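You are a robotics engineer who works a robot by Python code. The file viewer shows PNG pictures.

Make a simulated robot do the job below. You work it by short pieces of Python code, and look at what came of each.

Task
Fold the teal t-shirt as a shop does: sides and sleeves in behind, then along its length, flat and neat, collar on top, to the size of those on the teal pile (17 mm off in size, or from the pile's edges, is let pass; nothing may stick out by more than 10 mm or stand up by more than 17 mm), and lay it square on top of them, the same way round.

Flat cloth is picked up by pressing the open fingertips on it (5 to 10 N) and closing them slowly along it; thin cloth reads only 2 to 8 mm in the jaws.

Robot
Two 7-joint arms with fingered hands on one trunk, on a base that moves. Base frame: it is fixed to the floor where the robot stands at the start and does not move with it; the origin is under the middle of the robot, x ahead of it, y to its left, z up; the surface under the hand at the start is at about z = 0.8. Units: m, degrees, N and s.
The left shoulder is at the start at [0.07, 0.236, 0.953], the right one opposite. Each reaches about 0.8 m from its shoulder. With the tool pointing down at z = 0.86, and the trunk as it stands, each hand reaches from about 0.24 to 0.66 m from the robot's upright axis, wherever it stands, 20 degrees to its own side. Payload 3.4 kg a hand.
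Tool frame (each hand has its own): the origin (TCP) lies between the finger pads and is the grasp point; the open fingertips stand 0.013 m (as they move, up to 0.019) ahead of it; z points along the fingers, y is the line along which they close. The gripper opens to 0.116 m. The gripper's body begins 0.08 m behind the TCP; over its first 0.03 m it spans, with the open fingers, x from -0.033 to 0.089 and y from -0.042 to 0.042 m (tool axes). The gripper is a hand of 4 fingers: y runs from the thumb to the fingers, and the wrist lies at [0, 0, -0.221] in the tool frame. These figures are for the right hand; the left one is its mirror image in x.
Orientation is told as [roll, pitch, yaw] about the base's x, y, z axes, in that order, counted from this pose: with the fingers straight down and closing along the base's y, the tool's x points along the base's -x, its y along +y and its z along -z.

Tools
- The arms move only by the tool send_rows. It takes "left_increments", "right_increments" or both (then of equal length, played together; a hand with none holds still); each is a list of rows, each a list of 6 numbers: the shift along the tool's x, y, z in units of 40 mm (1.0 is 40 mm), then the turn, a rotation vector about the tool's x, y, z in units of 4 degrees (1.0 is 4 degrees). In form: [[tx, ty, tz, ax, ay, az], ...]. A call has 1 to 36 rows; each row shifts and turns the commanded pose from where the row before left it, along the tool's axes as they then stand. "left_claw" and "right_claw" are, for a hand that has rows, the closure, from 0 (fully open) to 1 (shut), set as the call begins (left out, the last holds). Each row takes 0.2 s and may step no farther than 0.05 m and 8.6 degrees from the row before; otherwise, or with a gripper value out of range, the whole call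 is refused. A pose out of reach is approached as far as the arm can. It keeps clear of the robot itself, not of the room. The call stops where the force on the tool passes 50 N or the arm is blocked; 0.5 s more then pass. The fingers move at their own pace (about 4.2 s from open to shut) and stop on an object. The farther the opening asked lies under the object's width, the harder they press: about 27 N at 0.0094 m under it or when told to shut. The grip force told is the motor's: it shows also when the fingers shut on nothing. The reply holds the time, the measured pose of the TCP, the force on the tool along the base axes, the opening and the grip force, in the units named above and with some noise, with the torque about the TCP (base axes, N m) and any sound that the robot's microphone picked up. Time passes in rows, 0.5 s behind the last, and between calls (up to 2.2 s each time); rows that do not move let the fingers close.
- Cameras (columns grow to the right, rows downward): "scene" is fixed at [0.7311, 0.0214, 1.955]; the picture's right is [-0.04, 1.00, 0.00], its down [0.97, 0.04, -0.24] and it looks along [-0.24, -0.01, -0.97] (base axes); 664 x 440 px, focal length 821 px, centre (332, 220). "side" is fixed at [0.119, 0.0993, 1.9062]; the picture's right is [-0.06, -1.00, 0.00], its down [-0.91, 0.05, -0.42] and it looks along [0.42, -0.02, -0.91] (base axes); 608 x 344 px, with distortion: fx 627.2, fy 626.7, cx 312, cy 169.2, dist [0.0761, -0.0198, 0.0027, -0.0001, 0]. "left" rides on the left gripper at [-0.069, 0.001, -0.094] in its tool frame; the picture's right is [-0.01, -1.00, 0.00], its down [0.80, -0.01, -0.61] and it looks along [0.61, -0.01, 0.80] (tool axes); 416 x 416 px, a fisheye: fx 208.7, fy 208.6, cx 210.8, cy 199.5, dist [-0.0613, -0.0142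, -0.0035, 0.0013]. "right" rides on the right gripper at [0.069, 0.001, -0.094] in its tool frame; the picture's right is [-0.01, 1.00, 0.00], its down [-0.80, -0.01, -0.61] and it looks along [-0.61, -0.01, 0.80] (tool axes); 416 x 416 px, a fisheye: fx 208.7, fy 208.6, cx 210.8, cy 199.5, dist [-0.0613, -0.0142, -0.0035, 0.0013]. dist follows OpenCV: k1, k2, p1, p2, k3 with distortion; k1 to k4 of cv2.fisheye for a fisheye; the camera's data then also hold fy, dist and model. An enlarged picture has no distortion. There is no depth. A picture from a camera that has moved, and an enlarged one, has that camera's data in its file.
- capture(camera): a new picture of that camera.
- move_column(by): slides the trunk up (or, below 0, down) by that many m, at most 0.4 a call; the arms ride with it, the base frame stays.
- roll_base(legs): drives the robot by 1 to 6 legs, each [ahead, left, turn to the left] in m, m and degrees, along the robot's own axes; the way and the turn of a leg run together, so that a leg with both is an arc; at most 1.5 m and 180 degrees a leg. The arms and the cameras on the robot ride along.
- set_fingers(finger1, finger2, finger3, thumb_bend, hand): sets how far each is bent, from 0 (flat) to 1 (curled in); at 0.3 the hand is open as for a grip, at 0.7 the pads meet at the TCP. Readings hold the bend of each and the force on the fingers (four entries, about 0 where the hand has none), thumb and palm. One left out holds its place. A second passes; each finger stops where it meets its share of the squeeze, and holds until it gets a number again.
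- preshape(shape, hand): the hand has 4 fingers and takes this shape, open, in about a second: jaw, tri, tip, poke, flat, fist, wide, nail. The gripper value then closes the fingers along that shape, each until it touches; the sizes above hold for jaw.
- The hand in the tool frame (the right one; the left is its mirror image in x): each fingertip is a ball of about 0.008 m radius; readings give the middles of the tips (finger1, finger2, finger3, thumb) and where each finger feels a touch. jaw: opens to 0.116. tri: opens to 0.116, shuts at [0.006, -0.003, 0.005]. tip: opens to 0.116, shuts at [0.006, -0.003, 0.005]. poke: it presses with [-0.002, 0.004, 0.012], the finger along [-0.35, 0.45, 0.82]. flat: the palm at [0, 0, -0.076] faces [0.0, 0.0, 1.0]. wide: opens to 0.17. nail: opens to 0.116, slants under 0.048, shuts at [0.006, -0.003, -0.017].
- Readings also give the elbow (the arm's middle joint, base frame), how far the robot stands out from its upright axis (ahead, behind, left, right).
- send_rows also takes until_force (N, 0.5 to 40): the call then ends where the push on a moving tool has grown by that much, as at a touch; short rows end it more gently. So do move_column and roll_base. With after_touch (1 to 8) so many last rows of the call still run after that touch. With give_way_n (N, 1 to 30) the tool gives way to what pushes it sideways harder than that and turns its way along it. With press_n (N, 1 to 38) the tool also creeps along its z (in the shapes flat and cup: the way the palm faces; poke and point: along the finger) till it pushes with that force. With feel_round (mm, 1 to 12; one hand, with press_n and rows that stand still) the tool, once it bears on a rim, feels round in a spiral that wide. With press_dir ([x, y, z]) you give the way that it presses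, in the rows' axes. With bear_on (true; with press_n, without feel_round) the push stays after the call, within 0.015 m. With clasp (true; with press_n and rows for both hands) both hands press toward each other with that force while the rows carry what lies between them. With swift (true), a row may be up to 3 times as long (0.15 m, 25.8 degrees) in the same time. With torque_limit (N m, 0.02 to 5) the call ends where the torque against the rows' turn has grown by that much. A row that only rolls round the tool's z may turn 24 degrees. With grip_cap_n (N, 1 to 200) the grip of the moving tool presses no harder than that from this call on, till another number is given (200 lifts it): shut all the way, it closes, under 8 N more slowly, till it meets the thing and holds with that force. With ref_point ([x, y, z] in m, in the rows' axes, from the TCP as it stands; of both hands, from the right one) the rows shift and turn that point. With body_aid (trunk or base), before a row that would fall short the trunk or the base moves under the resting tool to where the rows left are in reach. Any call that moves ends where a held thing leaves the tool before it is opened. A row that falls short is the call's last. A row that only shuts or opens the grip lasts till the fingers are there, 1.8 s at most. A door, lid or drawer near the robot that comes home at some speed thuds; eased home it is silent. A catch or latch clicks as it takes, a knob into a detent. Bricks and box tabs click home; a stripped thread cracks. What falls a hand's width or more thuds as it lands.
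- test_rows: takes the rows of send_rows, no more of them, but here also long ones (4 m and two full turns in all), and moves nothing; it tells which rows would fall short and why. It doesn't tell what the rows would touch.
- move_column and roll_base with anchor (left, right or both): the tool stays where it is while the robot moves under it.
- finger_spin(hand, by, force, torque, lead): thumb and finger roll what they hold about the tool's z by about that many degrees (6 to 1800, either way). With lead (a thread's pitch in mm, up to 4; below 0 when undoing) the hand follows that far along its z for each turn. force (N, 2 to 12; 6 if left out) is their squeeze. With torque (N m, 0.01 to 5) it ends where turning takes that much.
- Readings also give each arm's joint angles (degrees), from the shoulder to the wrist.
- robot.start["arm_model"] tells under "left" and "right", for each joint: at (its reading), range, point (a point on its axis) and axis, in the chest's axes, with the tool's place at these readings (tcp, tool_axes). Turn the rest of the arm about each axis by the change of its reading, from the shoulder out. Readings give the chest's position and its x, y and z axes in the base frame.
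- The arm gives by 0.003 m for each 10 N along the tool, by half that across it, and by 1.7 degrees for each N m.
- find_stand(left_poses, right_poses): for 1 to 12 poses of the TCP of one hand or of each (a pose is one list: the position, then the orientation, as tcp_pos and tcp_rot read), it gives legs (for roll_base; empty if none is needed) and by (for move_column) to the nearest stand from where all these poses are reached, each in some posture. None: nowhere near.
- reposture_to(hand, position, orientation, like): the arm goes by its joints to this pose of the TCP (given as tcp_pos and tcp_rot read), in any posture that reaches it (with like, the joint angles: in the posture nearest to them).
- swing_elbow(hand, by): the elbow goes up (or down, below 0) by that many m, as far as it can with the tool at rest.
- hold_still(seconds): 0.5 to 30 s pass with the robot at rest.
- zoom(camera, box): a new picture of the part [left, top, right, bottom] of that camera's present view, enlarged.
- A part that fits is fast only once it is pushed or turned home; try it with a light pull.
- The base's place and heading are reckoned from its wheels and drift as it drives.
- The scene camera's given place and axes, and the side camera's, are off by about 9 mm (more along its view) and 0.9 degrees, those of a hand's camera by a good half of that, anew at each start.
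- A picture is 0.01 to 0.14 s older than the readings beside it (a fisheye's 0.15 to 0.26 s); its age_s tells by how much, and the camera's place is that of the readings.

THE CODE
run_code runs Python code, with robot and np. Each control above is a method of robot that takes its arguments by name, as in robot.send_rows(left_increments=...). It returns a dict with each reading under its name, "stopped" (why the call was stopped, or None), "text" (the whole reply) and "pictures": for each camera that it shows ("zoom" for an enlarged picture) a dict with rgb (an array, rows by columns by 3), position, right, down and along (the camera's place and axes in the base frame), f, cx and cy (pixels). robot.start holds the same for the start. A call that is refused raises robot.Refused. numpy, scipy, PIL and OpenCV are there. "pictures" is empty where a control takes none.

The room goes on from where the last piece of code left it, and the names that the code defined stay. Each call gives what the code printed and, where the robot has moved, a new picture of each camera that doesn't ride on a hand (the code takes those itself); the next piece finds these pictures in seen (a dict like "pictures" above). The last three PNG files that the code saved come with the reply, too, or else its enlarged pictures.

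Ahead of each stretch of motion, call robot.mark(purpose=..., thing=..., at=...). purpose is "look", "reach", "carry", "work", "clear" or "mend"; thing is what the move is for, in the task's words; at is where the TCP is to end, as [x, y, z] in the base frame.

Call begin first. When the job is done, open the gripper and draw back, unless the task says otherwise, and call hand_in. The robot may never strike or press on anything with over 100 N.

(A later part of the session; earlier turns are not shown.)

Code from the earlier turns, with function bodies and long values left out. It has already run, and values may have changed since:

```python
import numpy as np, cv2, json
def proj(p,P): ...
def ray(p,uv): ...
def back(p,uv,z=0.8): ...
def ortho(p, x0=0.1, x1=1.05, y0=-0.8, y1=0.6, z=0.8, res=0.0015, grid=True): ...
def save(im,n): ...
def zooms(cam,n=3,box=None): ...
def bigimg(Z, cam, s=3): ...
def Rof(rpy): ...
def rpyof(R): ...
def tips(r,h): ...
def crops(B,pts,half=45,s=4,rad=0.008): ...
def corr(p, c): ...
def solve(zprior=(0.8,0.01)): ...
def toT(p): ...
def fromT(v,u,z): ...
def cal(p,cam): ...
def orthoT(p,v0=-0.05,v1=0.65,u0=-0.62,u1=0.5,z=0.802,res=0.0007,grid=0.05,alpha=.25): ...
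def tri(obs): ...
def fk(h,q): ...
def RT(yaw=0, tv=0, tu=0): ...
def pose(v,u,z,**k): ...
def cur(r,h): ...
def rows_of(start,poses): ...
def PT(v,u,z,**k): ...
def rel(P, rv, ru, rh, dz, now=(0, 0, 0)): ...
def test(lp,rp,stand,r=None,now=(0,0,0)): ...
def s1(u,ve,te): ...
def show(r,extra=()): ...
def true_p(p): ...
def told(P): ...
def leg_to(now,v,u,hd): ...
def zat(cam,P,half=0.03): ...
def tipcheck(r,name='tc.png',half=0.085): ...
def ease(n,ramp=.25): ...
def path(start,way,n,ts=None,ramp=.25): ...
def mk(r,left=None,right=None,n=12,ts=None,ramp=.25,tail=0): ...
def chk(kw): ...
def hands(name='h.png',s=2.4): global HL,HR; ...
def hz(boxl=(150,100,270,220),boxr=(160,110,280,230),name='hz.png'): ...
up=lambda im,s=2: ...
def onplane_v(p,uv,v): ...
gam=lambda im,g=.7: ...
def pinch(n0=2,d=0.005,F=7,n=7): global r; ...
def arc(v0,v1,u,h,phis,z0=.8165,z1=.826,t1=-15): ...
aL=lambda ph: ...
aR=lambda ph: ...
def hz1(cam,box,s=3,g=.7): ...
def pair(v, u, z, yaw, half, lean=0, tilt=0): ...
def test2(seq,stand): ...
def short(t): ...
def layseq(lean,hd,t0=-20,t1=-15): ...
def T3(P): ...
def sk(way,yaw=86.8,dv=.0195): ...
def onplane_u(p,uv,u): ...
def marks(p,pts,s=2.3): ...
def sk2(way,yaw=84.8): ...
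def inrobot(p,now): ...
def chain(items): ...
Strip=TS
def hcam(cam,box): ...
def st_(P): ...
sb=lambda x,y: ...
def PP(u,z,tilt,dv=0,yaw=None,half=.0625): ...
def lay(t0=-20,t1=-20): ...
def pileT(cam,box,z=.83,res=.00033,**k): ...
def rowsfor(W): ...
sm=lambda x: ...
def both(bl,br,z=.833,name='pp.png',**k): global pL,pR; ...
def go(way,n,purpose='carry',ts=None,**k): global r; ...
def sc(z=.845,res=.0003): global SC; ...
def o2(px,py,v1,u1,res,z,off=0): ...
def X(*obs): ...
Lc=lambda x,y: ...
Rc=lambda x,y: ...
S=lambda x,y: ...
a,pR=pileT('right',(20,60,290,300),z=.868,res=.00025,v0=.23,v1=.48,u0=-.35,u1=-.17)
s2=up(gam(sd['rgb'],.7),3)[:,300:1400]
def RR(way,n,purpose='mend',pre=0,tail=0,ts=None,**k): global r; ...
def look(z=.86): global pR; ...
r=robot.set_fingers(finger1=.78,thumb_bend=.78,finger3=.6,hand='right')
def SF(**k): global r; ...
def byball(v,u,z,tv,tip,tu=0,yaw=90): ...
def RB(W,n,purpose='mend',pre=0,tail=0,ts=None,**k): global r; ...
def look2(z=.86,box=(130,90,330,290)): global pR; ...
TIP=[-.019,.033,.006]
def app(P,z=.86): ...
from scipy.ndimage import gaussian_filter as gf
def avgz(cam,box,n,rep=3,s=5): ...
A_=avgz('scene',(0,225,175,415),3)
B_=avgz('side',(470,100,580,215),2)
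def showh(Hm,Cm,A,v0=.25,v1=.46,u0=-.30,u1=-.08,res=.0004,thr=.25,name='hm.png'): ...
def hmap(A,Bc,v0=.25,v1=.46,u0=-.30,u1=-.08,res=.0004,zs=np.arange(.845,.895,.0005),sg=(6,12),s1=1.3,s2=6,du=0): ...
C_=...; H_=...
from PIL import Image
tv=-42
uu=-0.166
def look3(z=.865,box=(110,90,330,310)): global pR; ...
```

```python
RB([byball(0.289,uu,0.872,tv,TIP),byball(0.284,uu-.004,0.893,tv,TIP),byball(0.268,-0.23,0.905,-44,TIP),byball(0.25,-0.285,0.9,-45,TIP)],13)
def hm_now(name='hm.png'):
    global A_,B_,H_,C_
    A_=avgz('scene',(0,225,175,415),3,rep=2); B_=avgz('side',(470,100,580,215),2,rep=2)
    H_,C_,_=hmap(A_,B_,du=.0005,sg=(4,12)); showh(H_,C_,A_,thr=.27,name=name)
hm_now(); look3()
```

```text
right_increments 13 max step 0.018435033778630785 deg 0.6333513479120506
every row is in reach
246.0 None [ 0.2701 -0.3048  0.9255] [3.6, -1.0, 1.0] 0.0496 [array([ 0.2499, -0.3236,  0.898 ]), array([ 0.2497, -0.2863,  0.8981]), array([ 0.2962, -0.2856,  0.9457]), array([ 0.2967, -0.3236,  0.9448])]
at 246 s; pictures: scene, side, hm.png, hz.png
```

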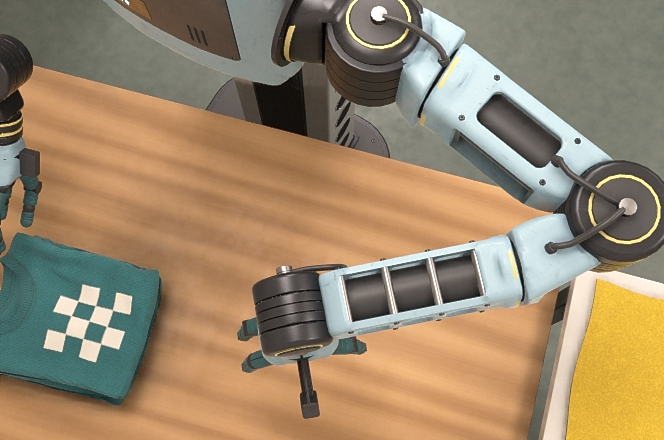

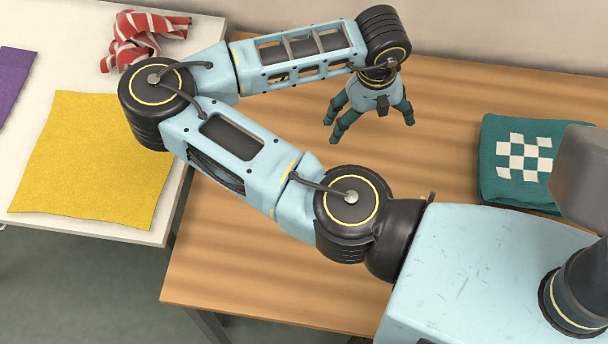

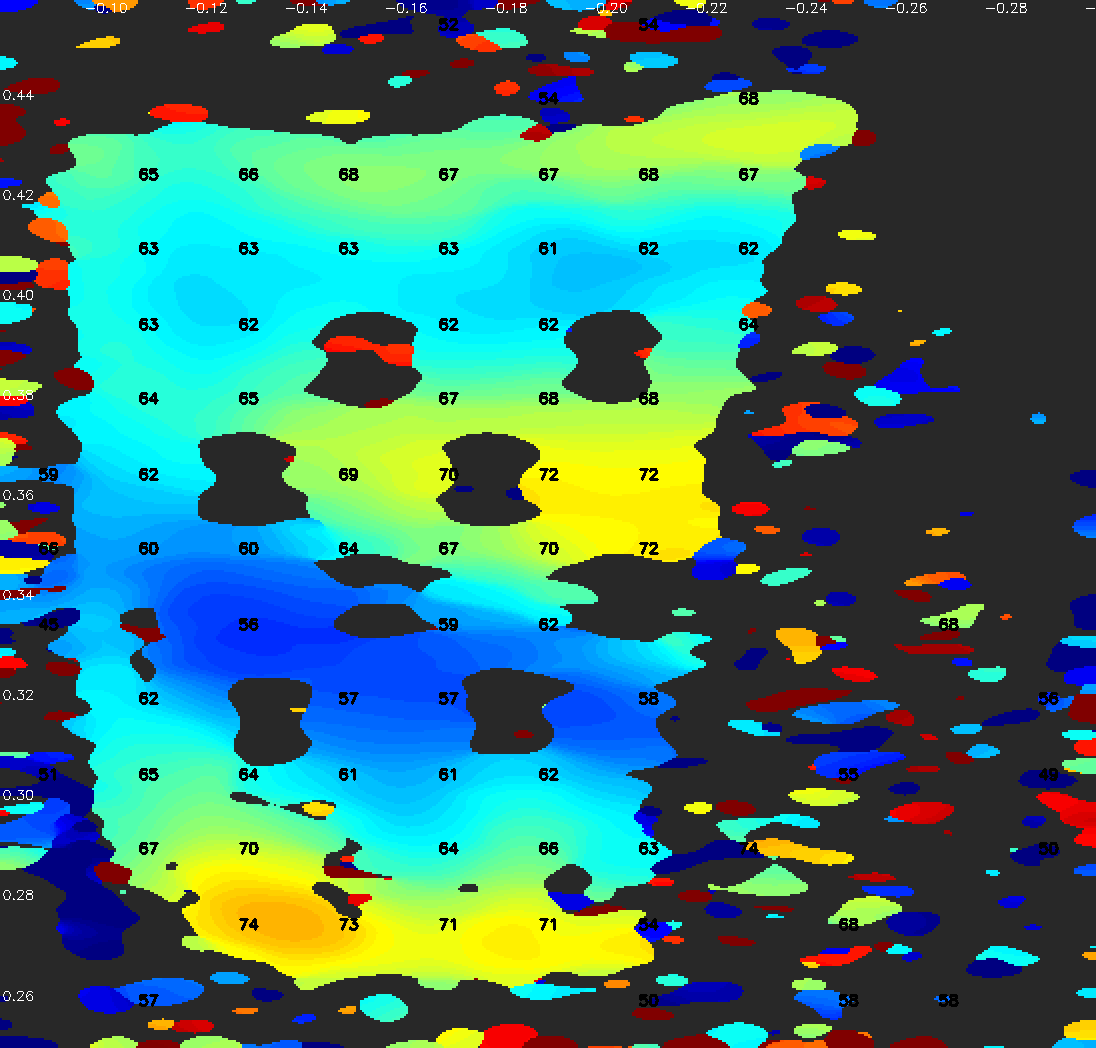

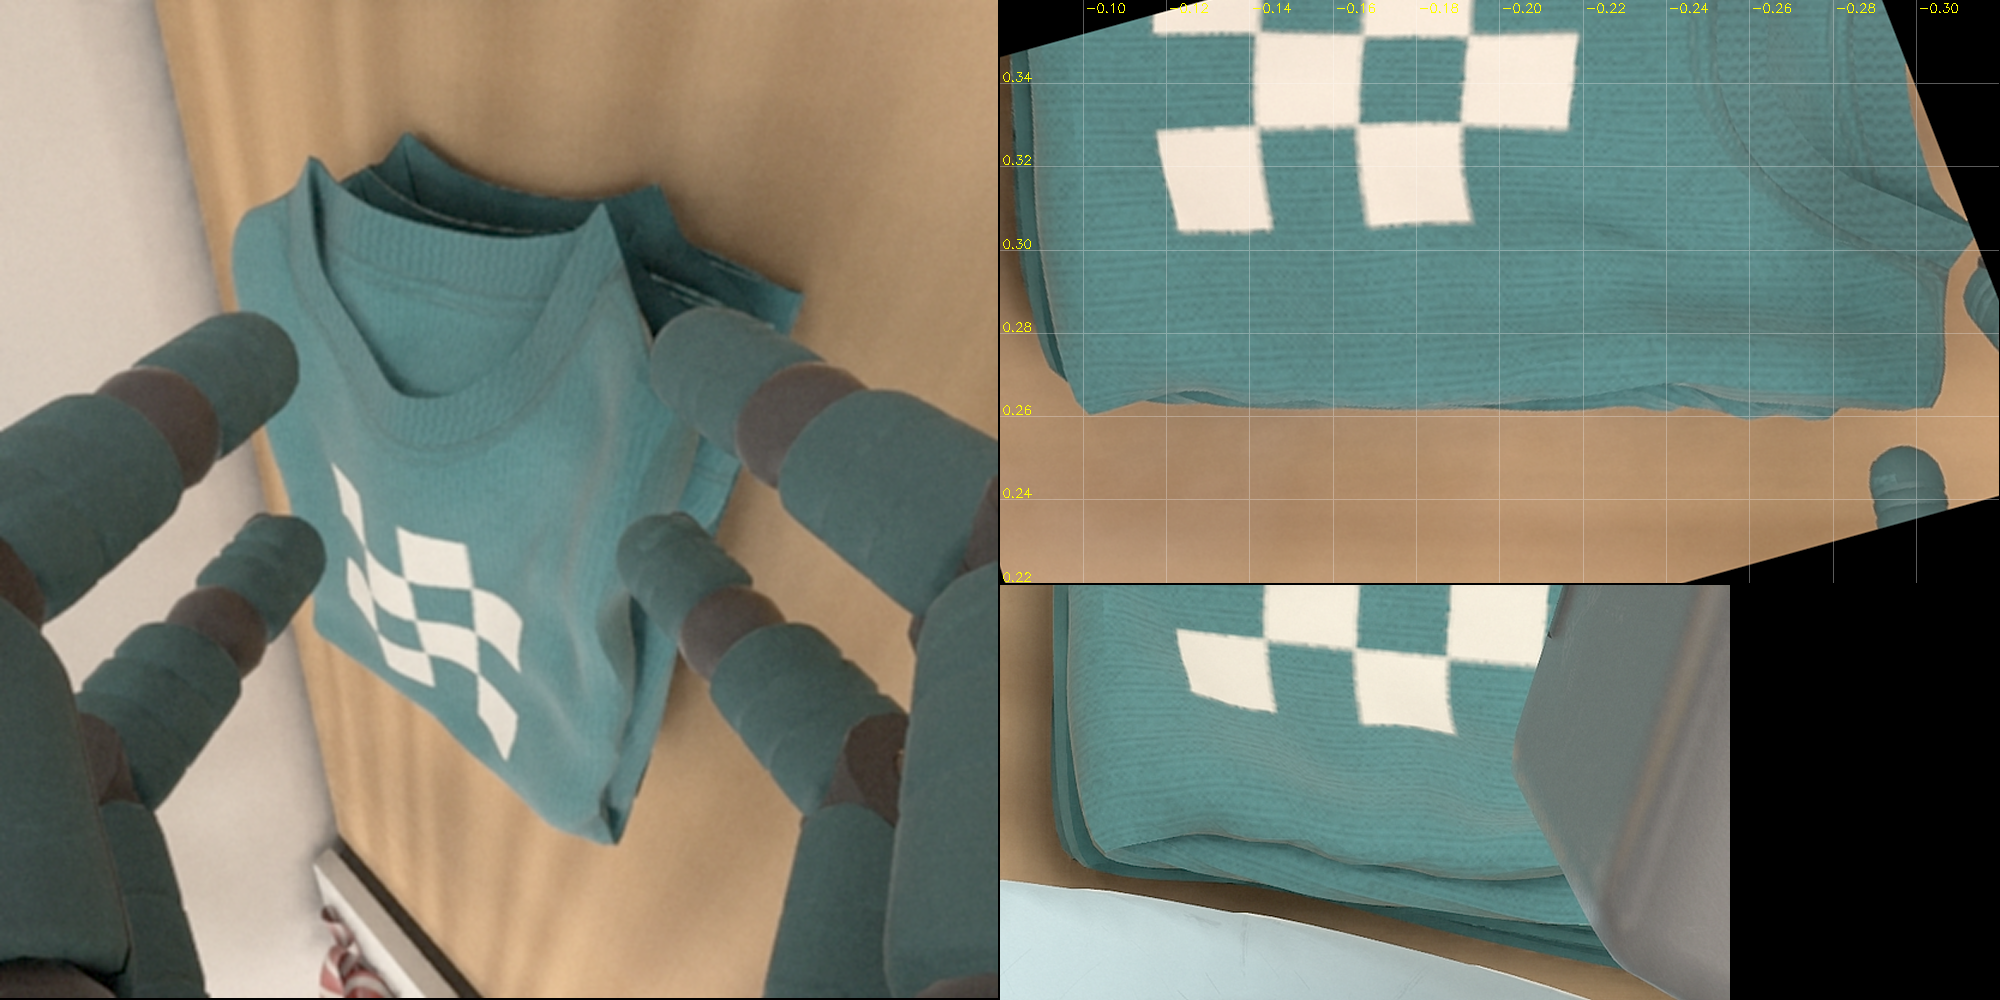

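```python
def hbig(cam,boxes,v0,v1,u0,u1,res):
    return [hcam(cam,b) for b in boxes]
pH=hcam('right',(150,115,280,245)); pH['rgb']=pH['rgb'].astype(np.float32)
acc=pH['rgb']
for i in range(3): acc=acc+hcam('right',(150,115,280,245))['rgb']
pH['rgb']=acc/4
A2=avgz('scene',(0,225,100,400),3,rep=2)
best=None
def hmap2(A,Bc,v0=.25,v1=.46,u0=-.33,u1=-.2,res=.0004,zs=np.arange(.845,.895,.0004),sg=(7,9),s1=1.4,s2=6,du=0,dv=0):
    C=[]
    def ft(p,z,du=0,dv=0):
        g=orthoT(p,v0=v0+dv,v1=v1+dv,u0=u0+du,u1=u1+du,z=z,res=res,grid=0).astype(np.float32)[:524,:324]; g=np.log(np.clip(g[...,1]+g[...,2],0,None)+5)
        g=gf(g,s1); g=g-gf(g,(0,s2)); g=g-gf(g,(s2,0)); return g/np.sqrt(gf(g*g,5)+1e-7)
    for z in zs:
        C.append(gf(ft(A,z)*ft(Bc,z,du,dv),sg))
    C=np.array(C); C=gf(C,(1.5,0,0)); return zs[C.argmax(0)],C.max(0)
for dv in np.arange(-.004,.0041,.001):
    h_,c_=hmap2(A2,pH,dv=dv); q=np.mean(c_[250:480,40:230]); print(round(dv,4),round(float(q),3))
    if best is None or q>best[0]: best=(q,dv,h_,c_)
showh(best[2],best[3],A2,u0=-.33,u1=-.2,thr=.25)
save(np.hstack([gam(orthoT(dict(p_,rgb=np.clip(p_['rgb'],0,255).astype(np.uint8)),v0=.24,v1=.47,u0=-.34,u1=-.2,z=.868,res=.00022,grid=.01),.75) for p_ in (A2,pH)]),'z.png')
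```

```text
-0.004 0.203
-0.003 0.202
-0.002 0.203
-0.001 0.202
0.0 0.2
0.001 0.219
0.002 0.288
0.003 0.255
0.004 0.215
at 246 s; pictures: hm.png, z.png
```

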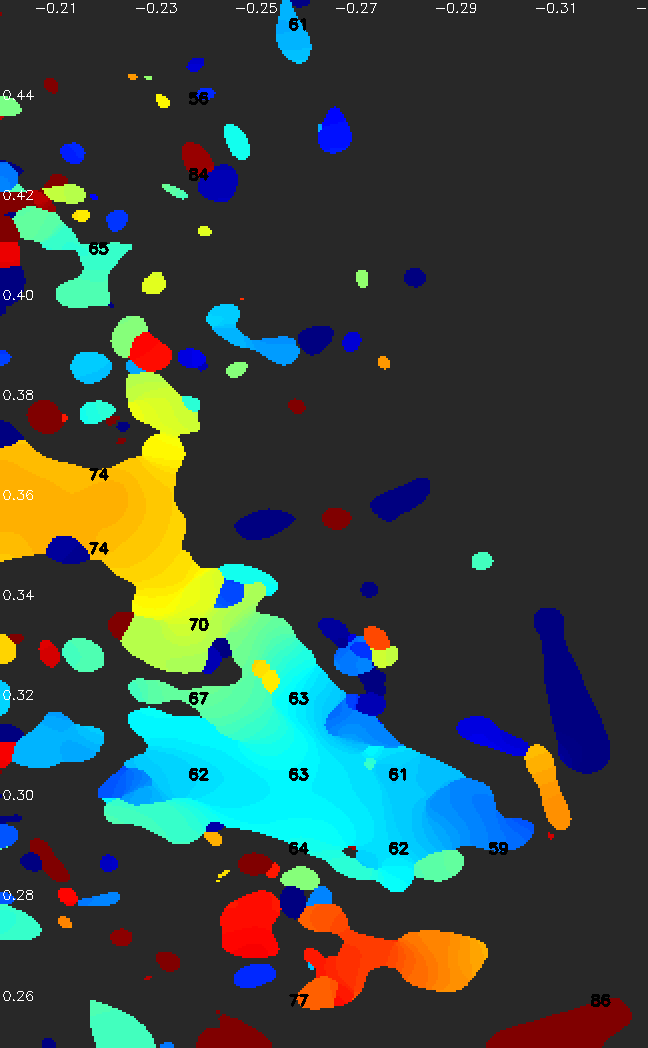

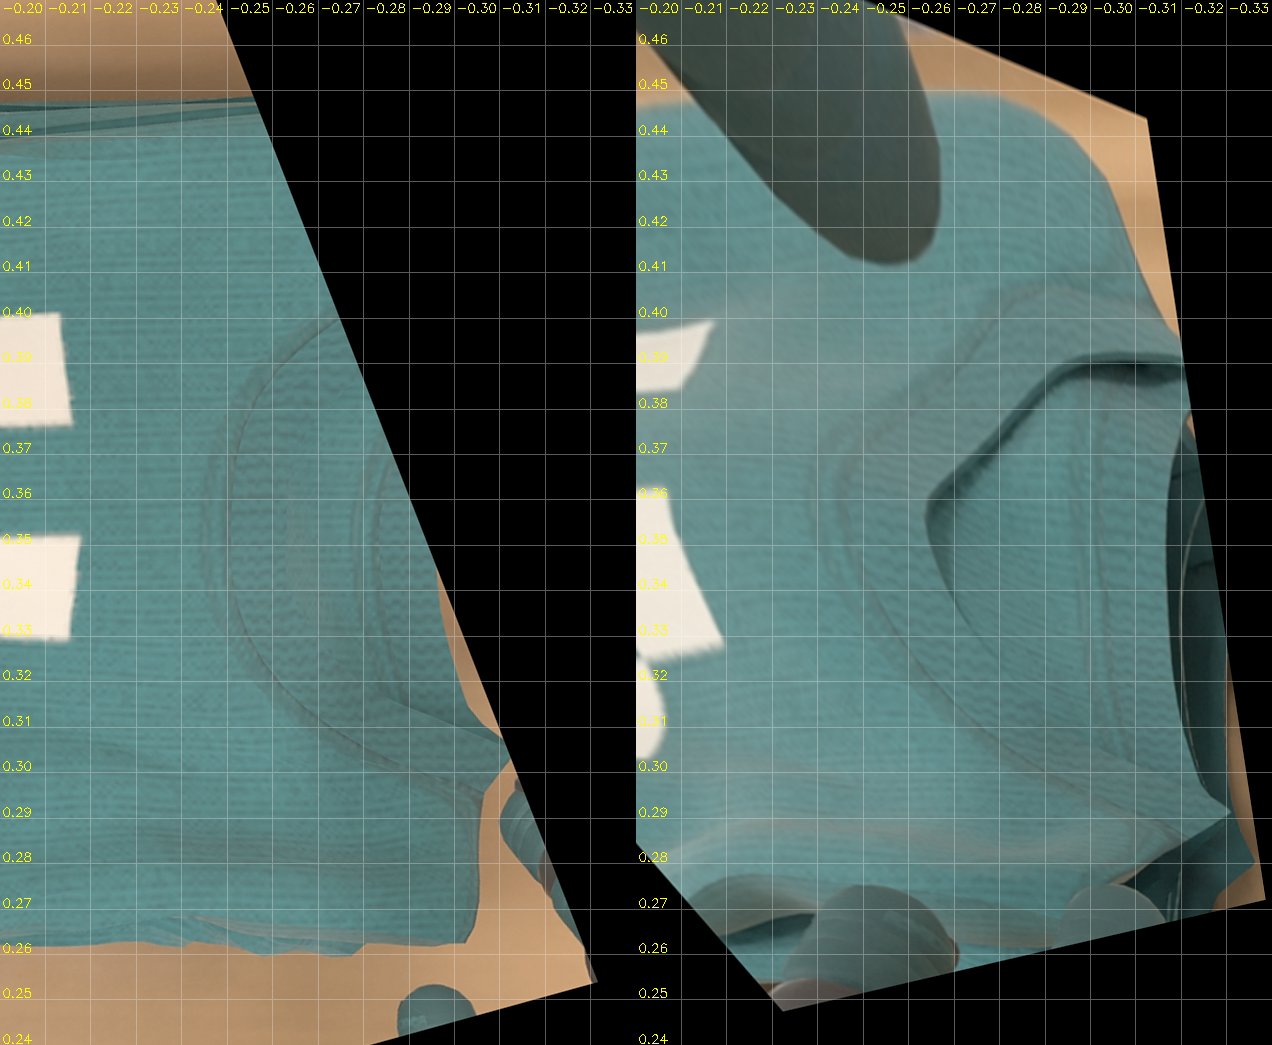

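```python
for k in ('Bs0','S0','TS','Sn','Sr','Strip','Bd0','D0','Bd1','TD','SD','PileD'):
    print(k,T3(globals()[k]['position']))
o=[]
for k in ('Bs0','S0','TS','Sn','Sr','Strip','Bd0','D0','Bd1','TD','SD','PileD'):
    im=gam(orthoT(globals()[k],v0=.24,v1=.48,u0=-.33,u1=-.07,z=.835,res=.0006,grid=0),.75).copy(); cv2.putText(im,k,(5,30),0,.8,(255,0,0),2); o.append(im)
save(np.vstack([np.hstack(o[i:i+4]) for i in (0,4,8)]),'mont.png')
```

```text
Bs0 [0.3986 0.1832 1.955 ]
S0 [0.4024 0.1859 1.9615]
TS [0.4024 0.1859 1.9615]
Sn [0.4024 0.1859 1.9615]
Sr [0.2733 0.1724 1.9615]
Strip [0.4024 0.1859 1.9615]
Bd0 [-0.2156  0.1232  1.9062]
D0 [-0.219   0.1231  1.9063]
Bd1 [-0.219   0.1231  1.9063]
TD [-0.219   0.1231  1.9063]
SD [-0.219   0.1231  1.9063]
PileD [-0.219   0.1231  1.9063]
at 246 s; pictures: mont.png
```

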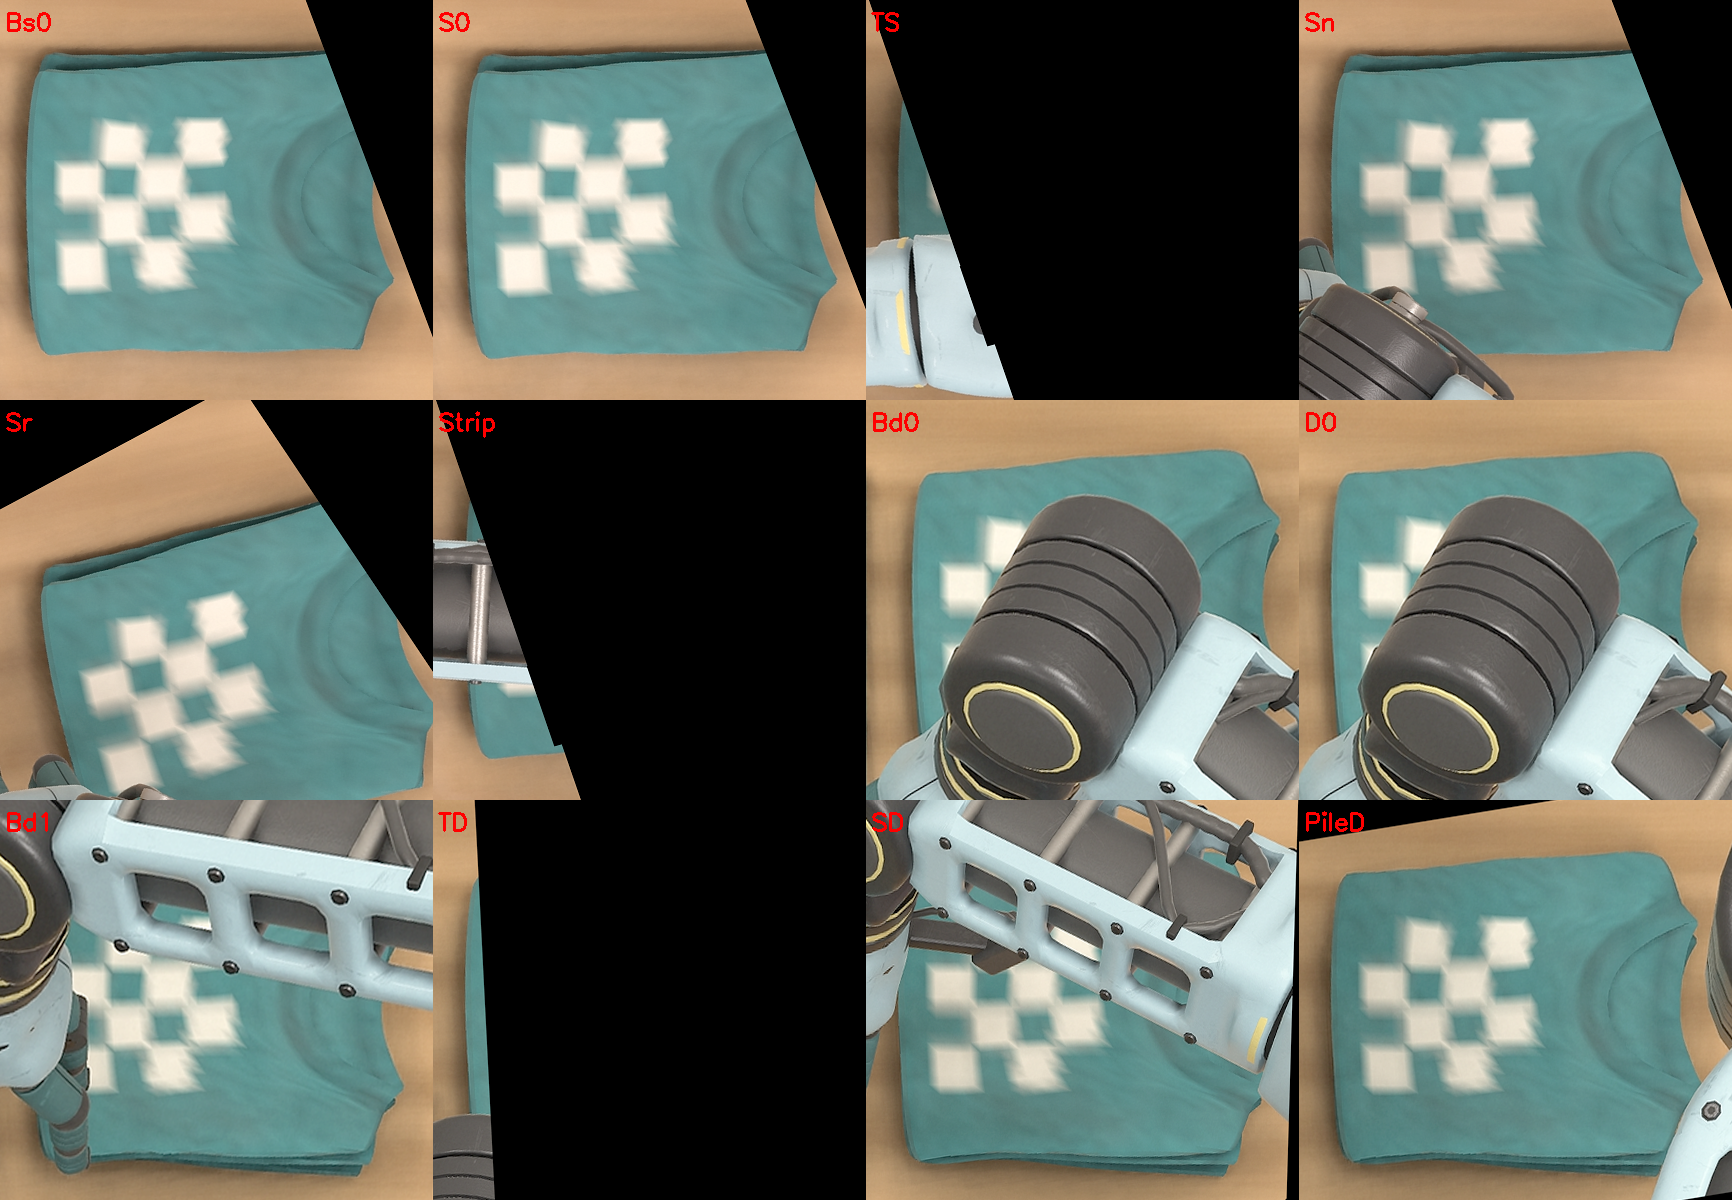

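```python
uu=-0.243
RB([byball(0.275,-0.255,0.900,-43,TIP),byball(0.286,uu,0.890,-42,TIP),byball(0.287,uu,0.872,-42,TIP)],8)
RB([byball(0.288,uu,0.853,-42,TIP)],6,until_force=6)
look3()
```

```text
right_increments 8 max step 0.013391274616161353 deg 0.7605659495922455
every row is in reach
248.0 None [ 0.3075 -0.2619  0.8983] [2.9, -1.4, 0.8] 0.0496 [array([ 0.286 , -0.281 ,  0.8722]), array([ 0.2857, -0.2437,  0.8717]), array([ 0.3346, -0.2423,  0.9169]), array([ 0.335 , -0.2803,  0.9165])]
right_increments 6 max step 0.0038925967635546955 deg 0.09744310760552315
every row is in reach
250.0 stopped in row 6 (right hand): the force on the tool changed by as much as was asked; the commanded pose now lies on the row's line, as far along as the tool got [ 0.3079 -0.2621  0.8847] [1.6, -0.4, 4.6] 0.0488 [array([ 0.2862, -0.2817,  0.8611]), array([ 0.287 , -0.2427,  0.8597]), array([ 0.3353, -0.2429,  0.9033]), array([ 0.3354, -0.2809,  0.9026])]
at 250 s; pictures: scene, side, hz.png
```

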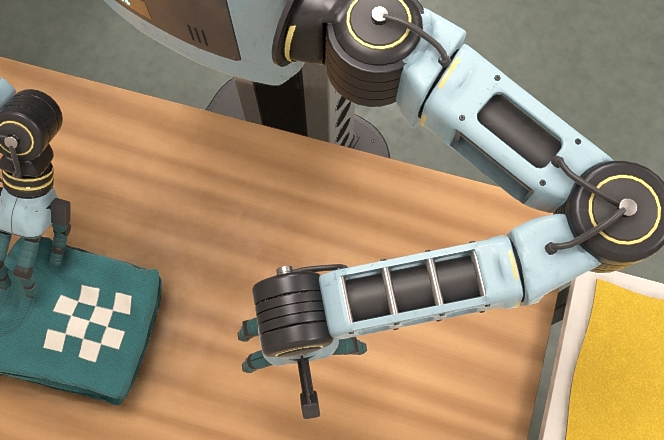

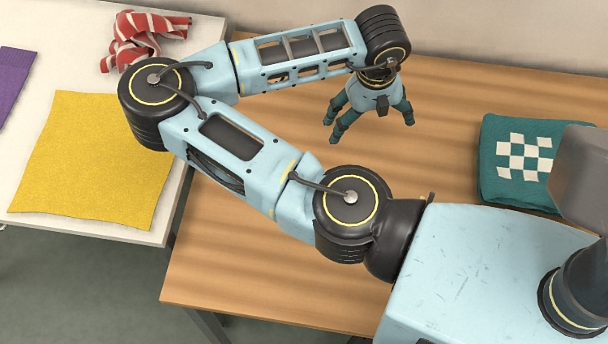

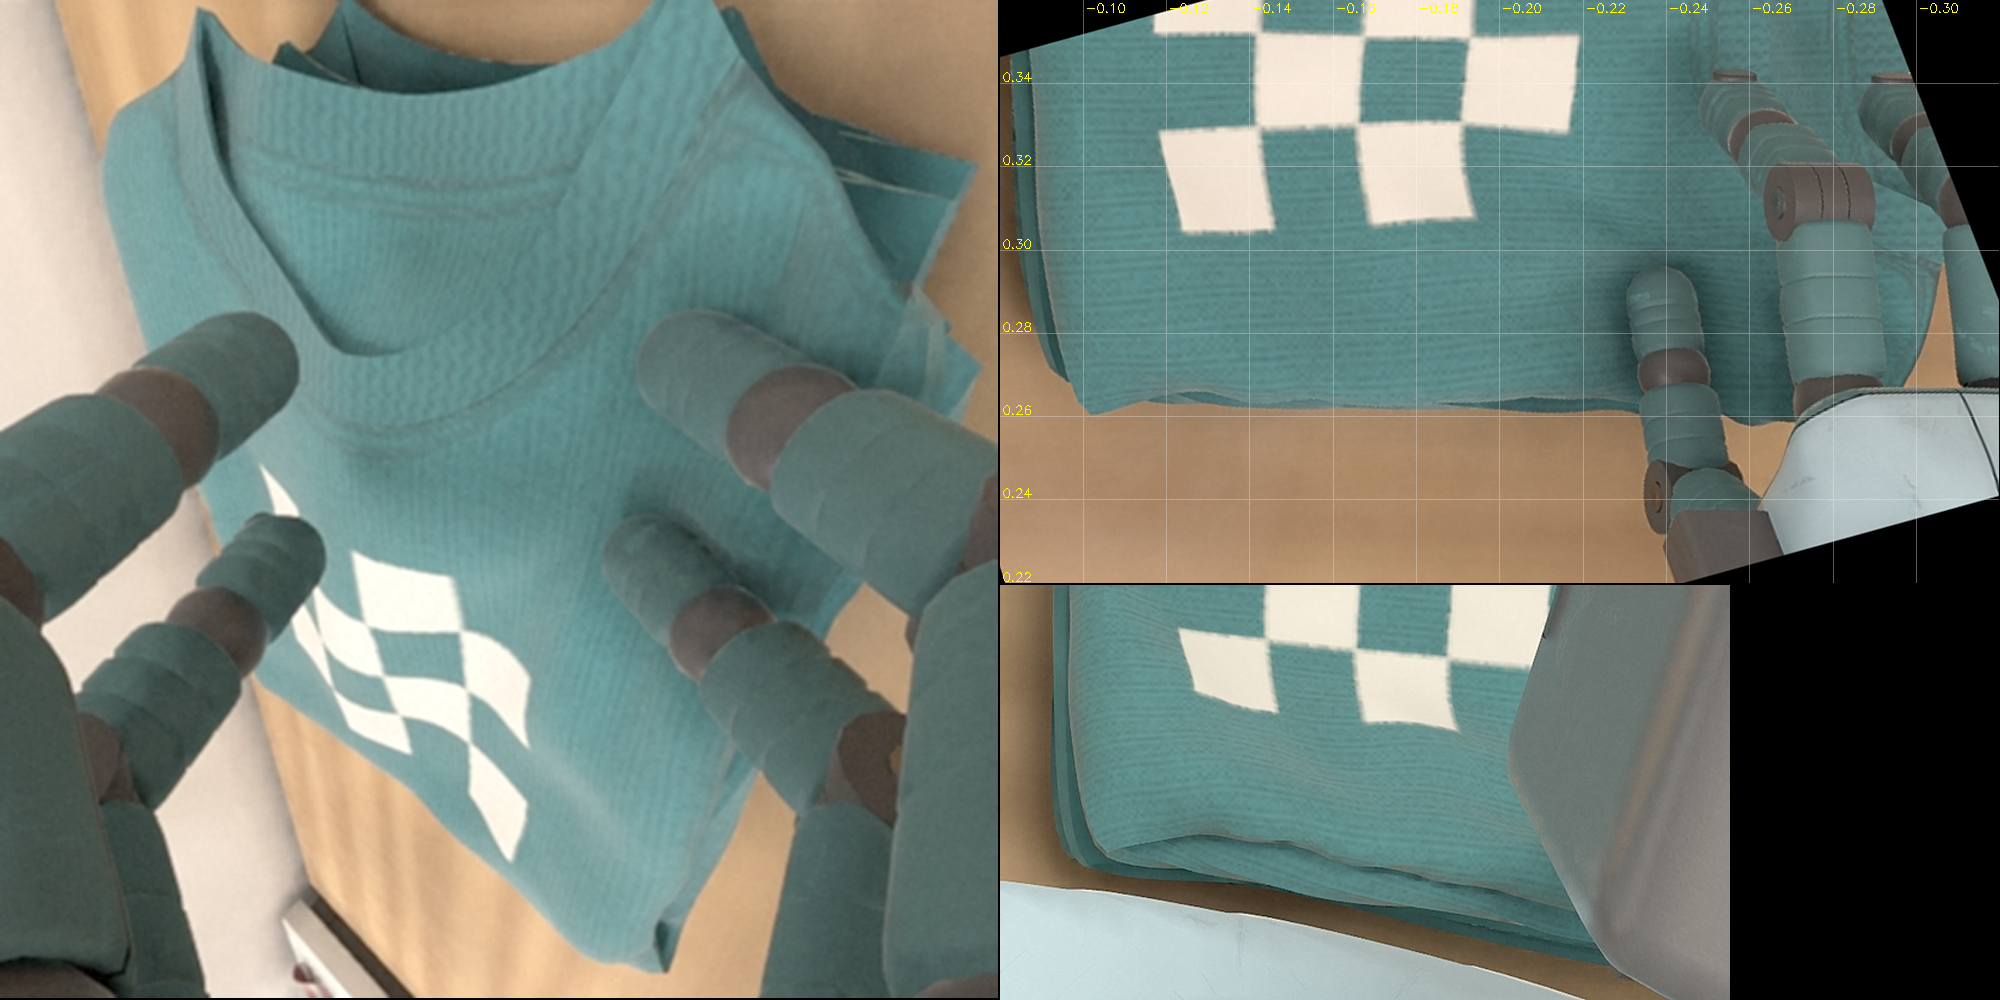

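```python
uu=-0.131
RB([byball(0.288,-0.243,0.878,-42,TIP),byball(0.287,-0.225,0.896,-41,TIP),byball(0.286,-0.15,0.898,-38,TIP),byball(0.285,uu,0.888,-38,TIP),byball(0.2855,uu,0.872,-38,TIP)],13)
if abs(T3(true_p(tips(r,'right'))[1])[1]-uu)<.004: RB([byball(0.286,uu,0.853,-38,TIP)],6,until_force=6)
look3()
```

```text
right_increments 13 max step 0.017330390990571768 deg 0.7994076759386853
every row is in reach
253.1 None [ 0.308  -0.1497  0.8964] [2.8, -0.4, 0.6] 0.0496 [array([ 0.2849, -0.169 ,  0.8717]), array([ 0.285 , -0.1302,  0.8717]), array([ 0.3364, -0.1304,  0.9133]), array([ 0.3366, -0.1684,  0.9127])]
right_increments 6 max step 0.003803738362793108 deg 0.06727723642266181
every row is in reach
255.0 stopped in row 6 (right hand): the force on the tool changed by as much as was asked; the commanded pose now lies on the row's line, as far along as the tool got [ 0.3076 -0.1497  0.8829] [2.4, -1.8, 4.9] 0.0485 [array([ 0.2857, -0.1689,  0.8589]), array([ 0.2849, -0.1306,  0.8593]), array([ 0.3361, -0.1304,  0.8996]), array([ 0.3364, -0.1684,  0.8988])]
at 255 s; pictures: scene, side, hz.png
```

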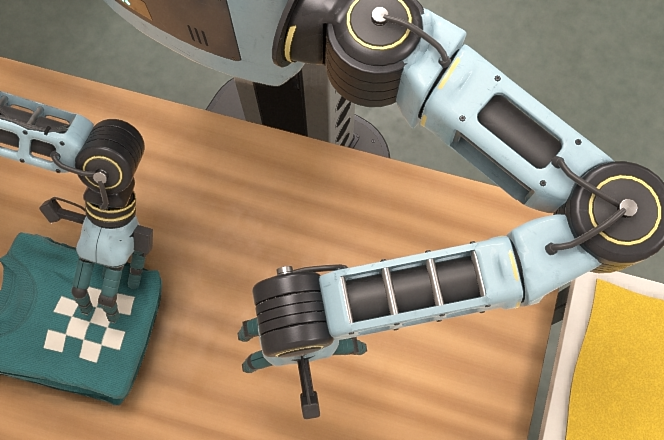

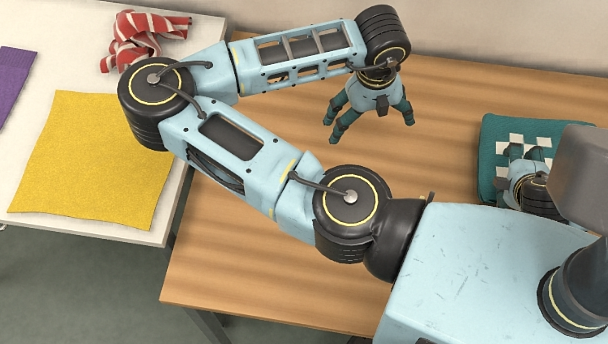

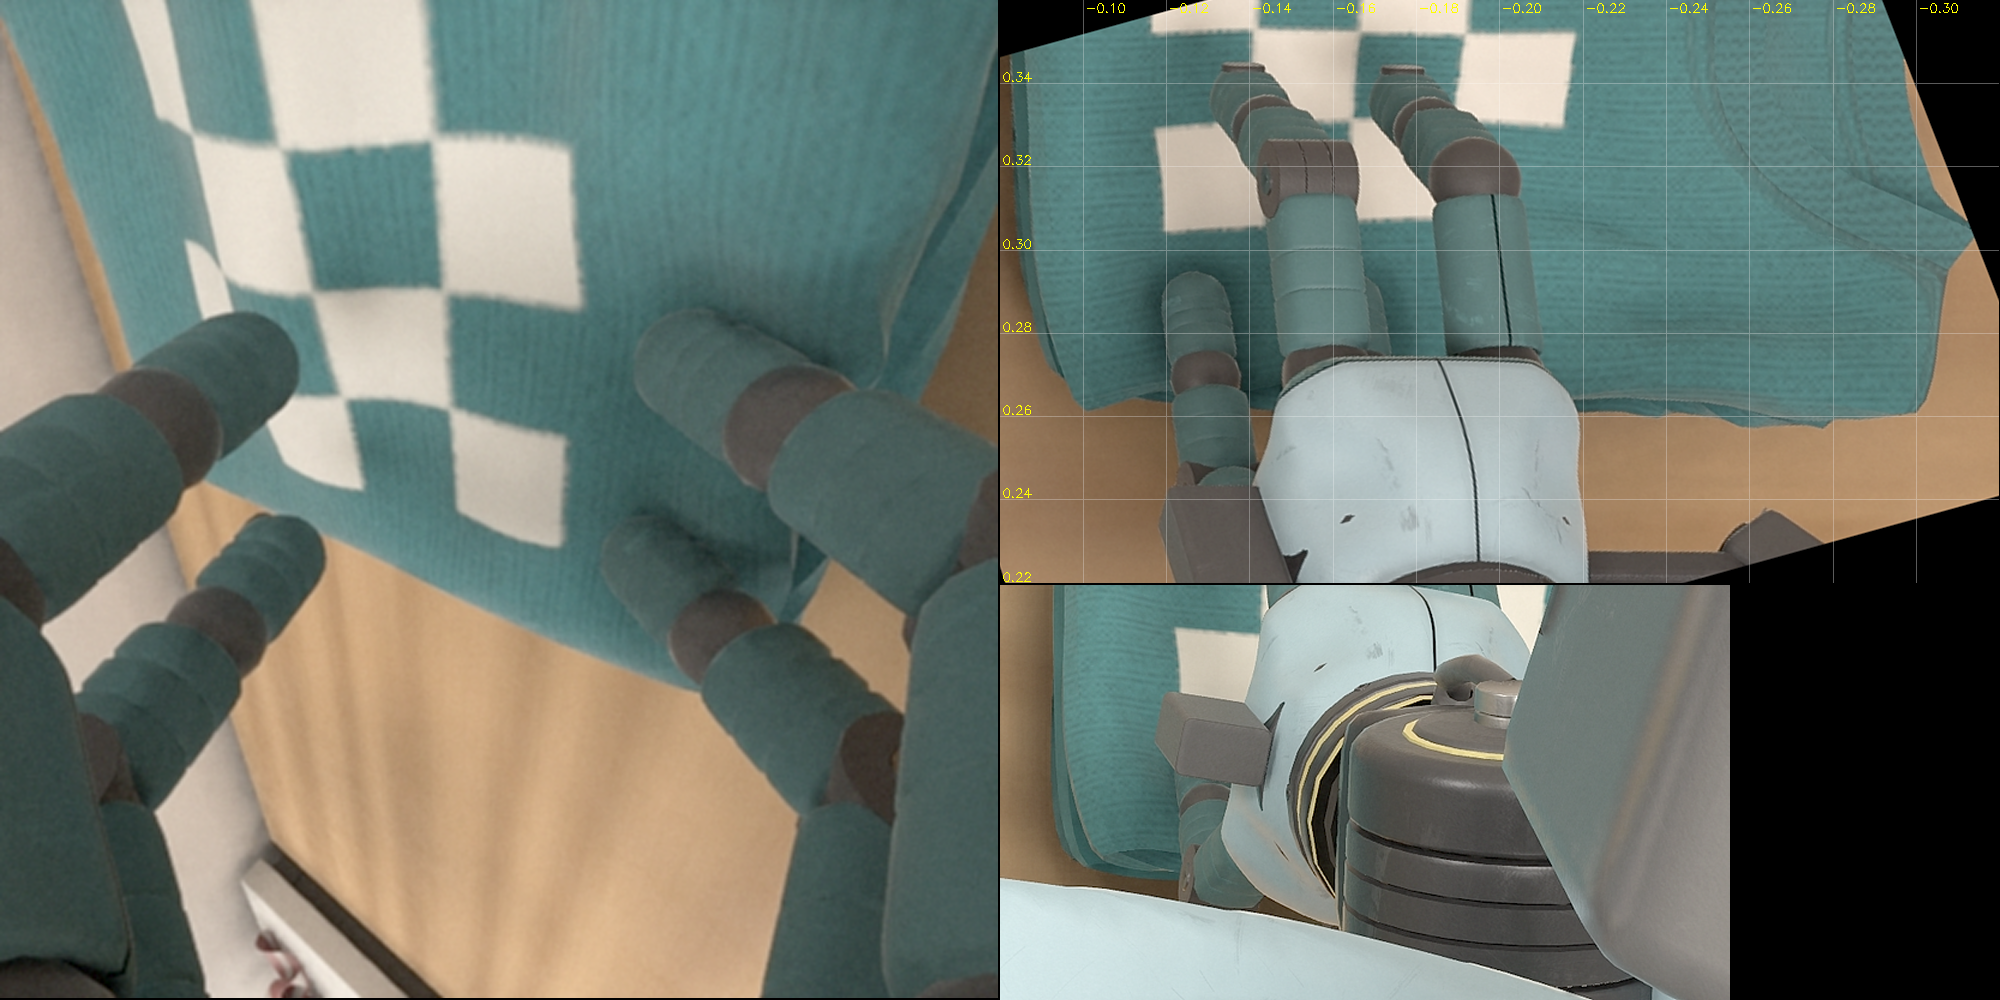

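```python
uu=-0.178
RB([byball(0.286,-0.131,0.876,-38,TIP),byball(0.298,-0.138,0.894,-39,TIP),byball(0.35,-0.172,0.898,-42,TIP),byball(0.363,uu,0.889,-43,TIP),byball(0.363,uu,0.874,-43,TIP)],12)
if abs(T3(true_p(tips(r,'right'))[1])[0]-.363)<.004:
    RB([byball(0.363,uu,0.854,-43,TIP)],6,until_force=6)
    RB([byball(0.363,uu,0.878,-43,TIP),byball(0.352,uu-.01,0.897,-43,TIP),byball(0.29,-0.245,0.902,-44,TIP),byball(0.243,-0.285,0.895,-45,TIP)],15)
hm_now(); look3()
```

```text
right_increments 12 max step 0.015481132743951244 deg 0.9029836063663231
every row is in reach
257.9 None [ 0.3837 -0.1969  0.9004] [2.7, -1.3, 1.1] 0.0492 [array([ 0.3626, -0.2161,  0.8738]), array([ 0.3628, -0.1776,  0.8742]), array([ 0.4104, -0.1775,  0.9196]), array([ 0.4108, -0.2155,  0.919 ])]
right_increments 6 max step 0.004043420407852513 deg 0.05318762175905118
every row is in reach
259.8 stopped in row 6 (right hand): the force on the tool changed by as much as was asked; the commanded pose now lies on the row's line, as far along as the tool got [ 0.3828 -0.1968  0.8866] [2.7, -1.2, 6.1] 0.0485 [array([ 0.3626, -0.2154,  0.8615]), array([ 0.3621, -0.1784,  0.863 ]), array([ 0.4096, -0.1774,  0.9058]), array([ 0.41  , -0.2154,  0.9052])]
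right_increments 15 max step 0.017520342162913448 deg 0.2579702672169431
every row is in reach
263.4 None [ 0.2622 -0.3046  0.9214] [3.5, -1.3, 0.5] 0.0496 [array([ 0.2426, -0.3239,  0.8939]), array([ 0.2428, -0.2851,  0.8947]), array([ 0.2885, -0.2854,  0.9414]), array([ 0.2888, -0.3234,  0.9407])]
at 263 s; pictures: scene, side, hm.png, hz.png
```

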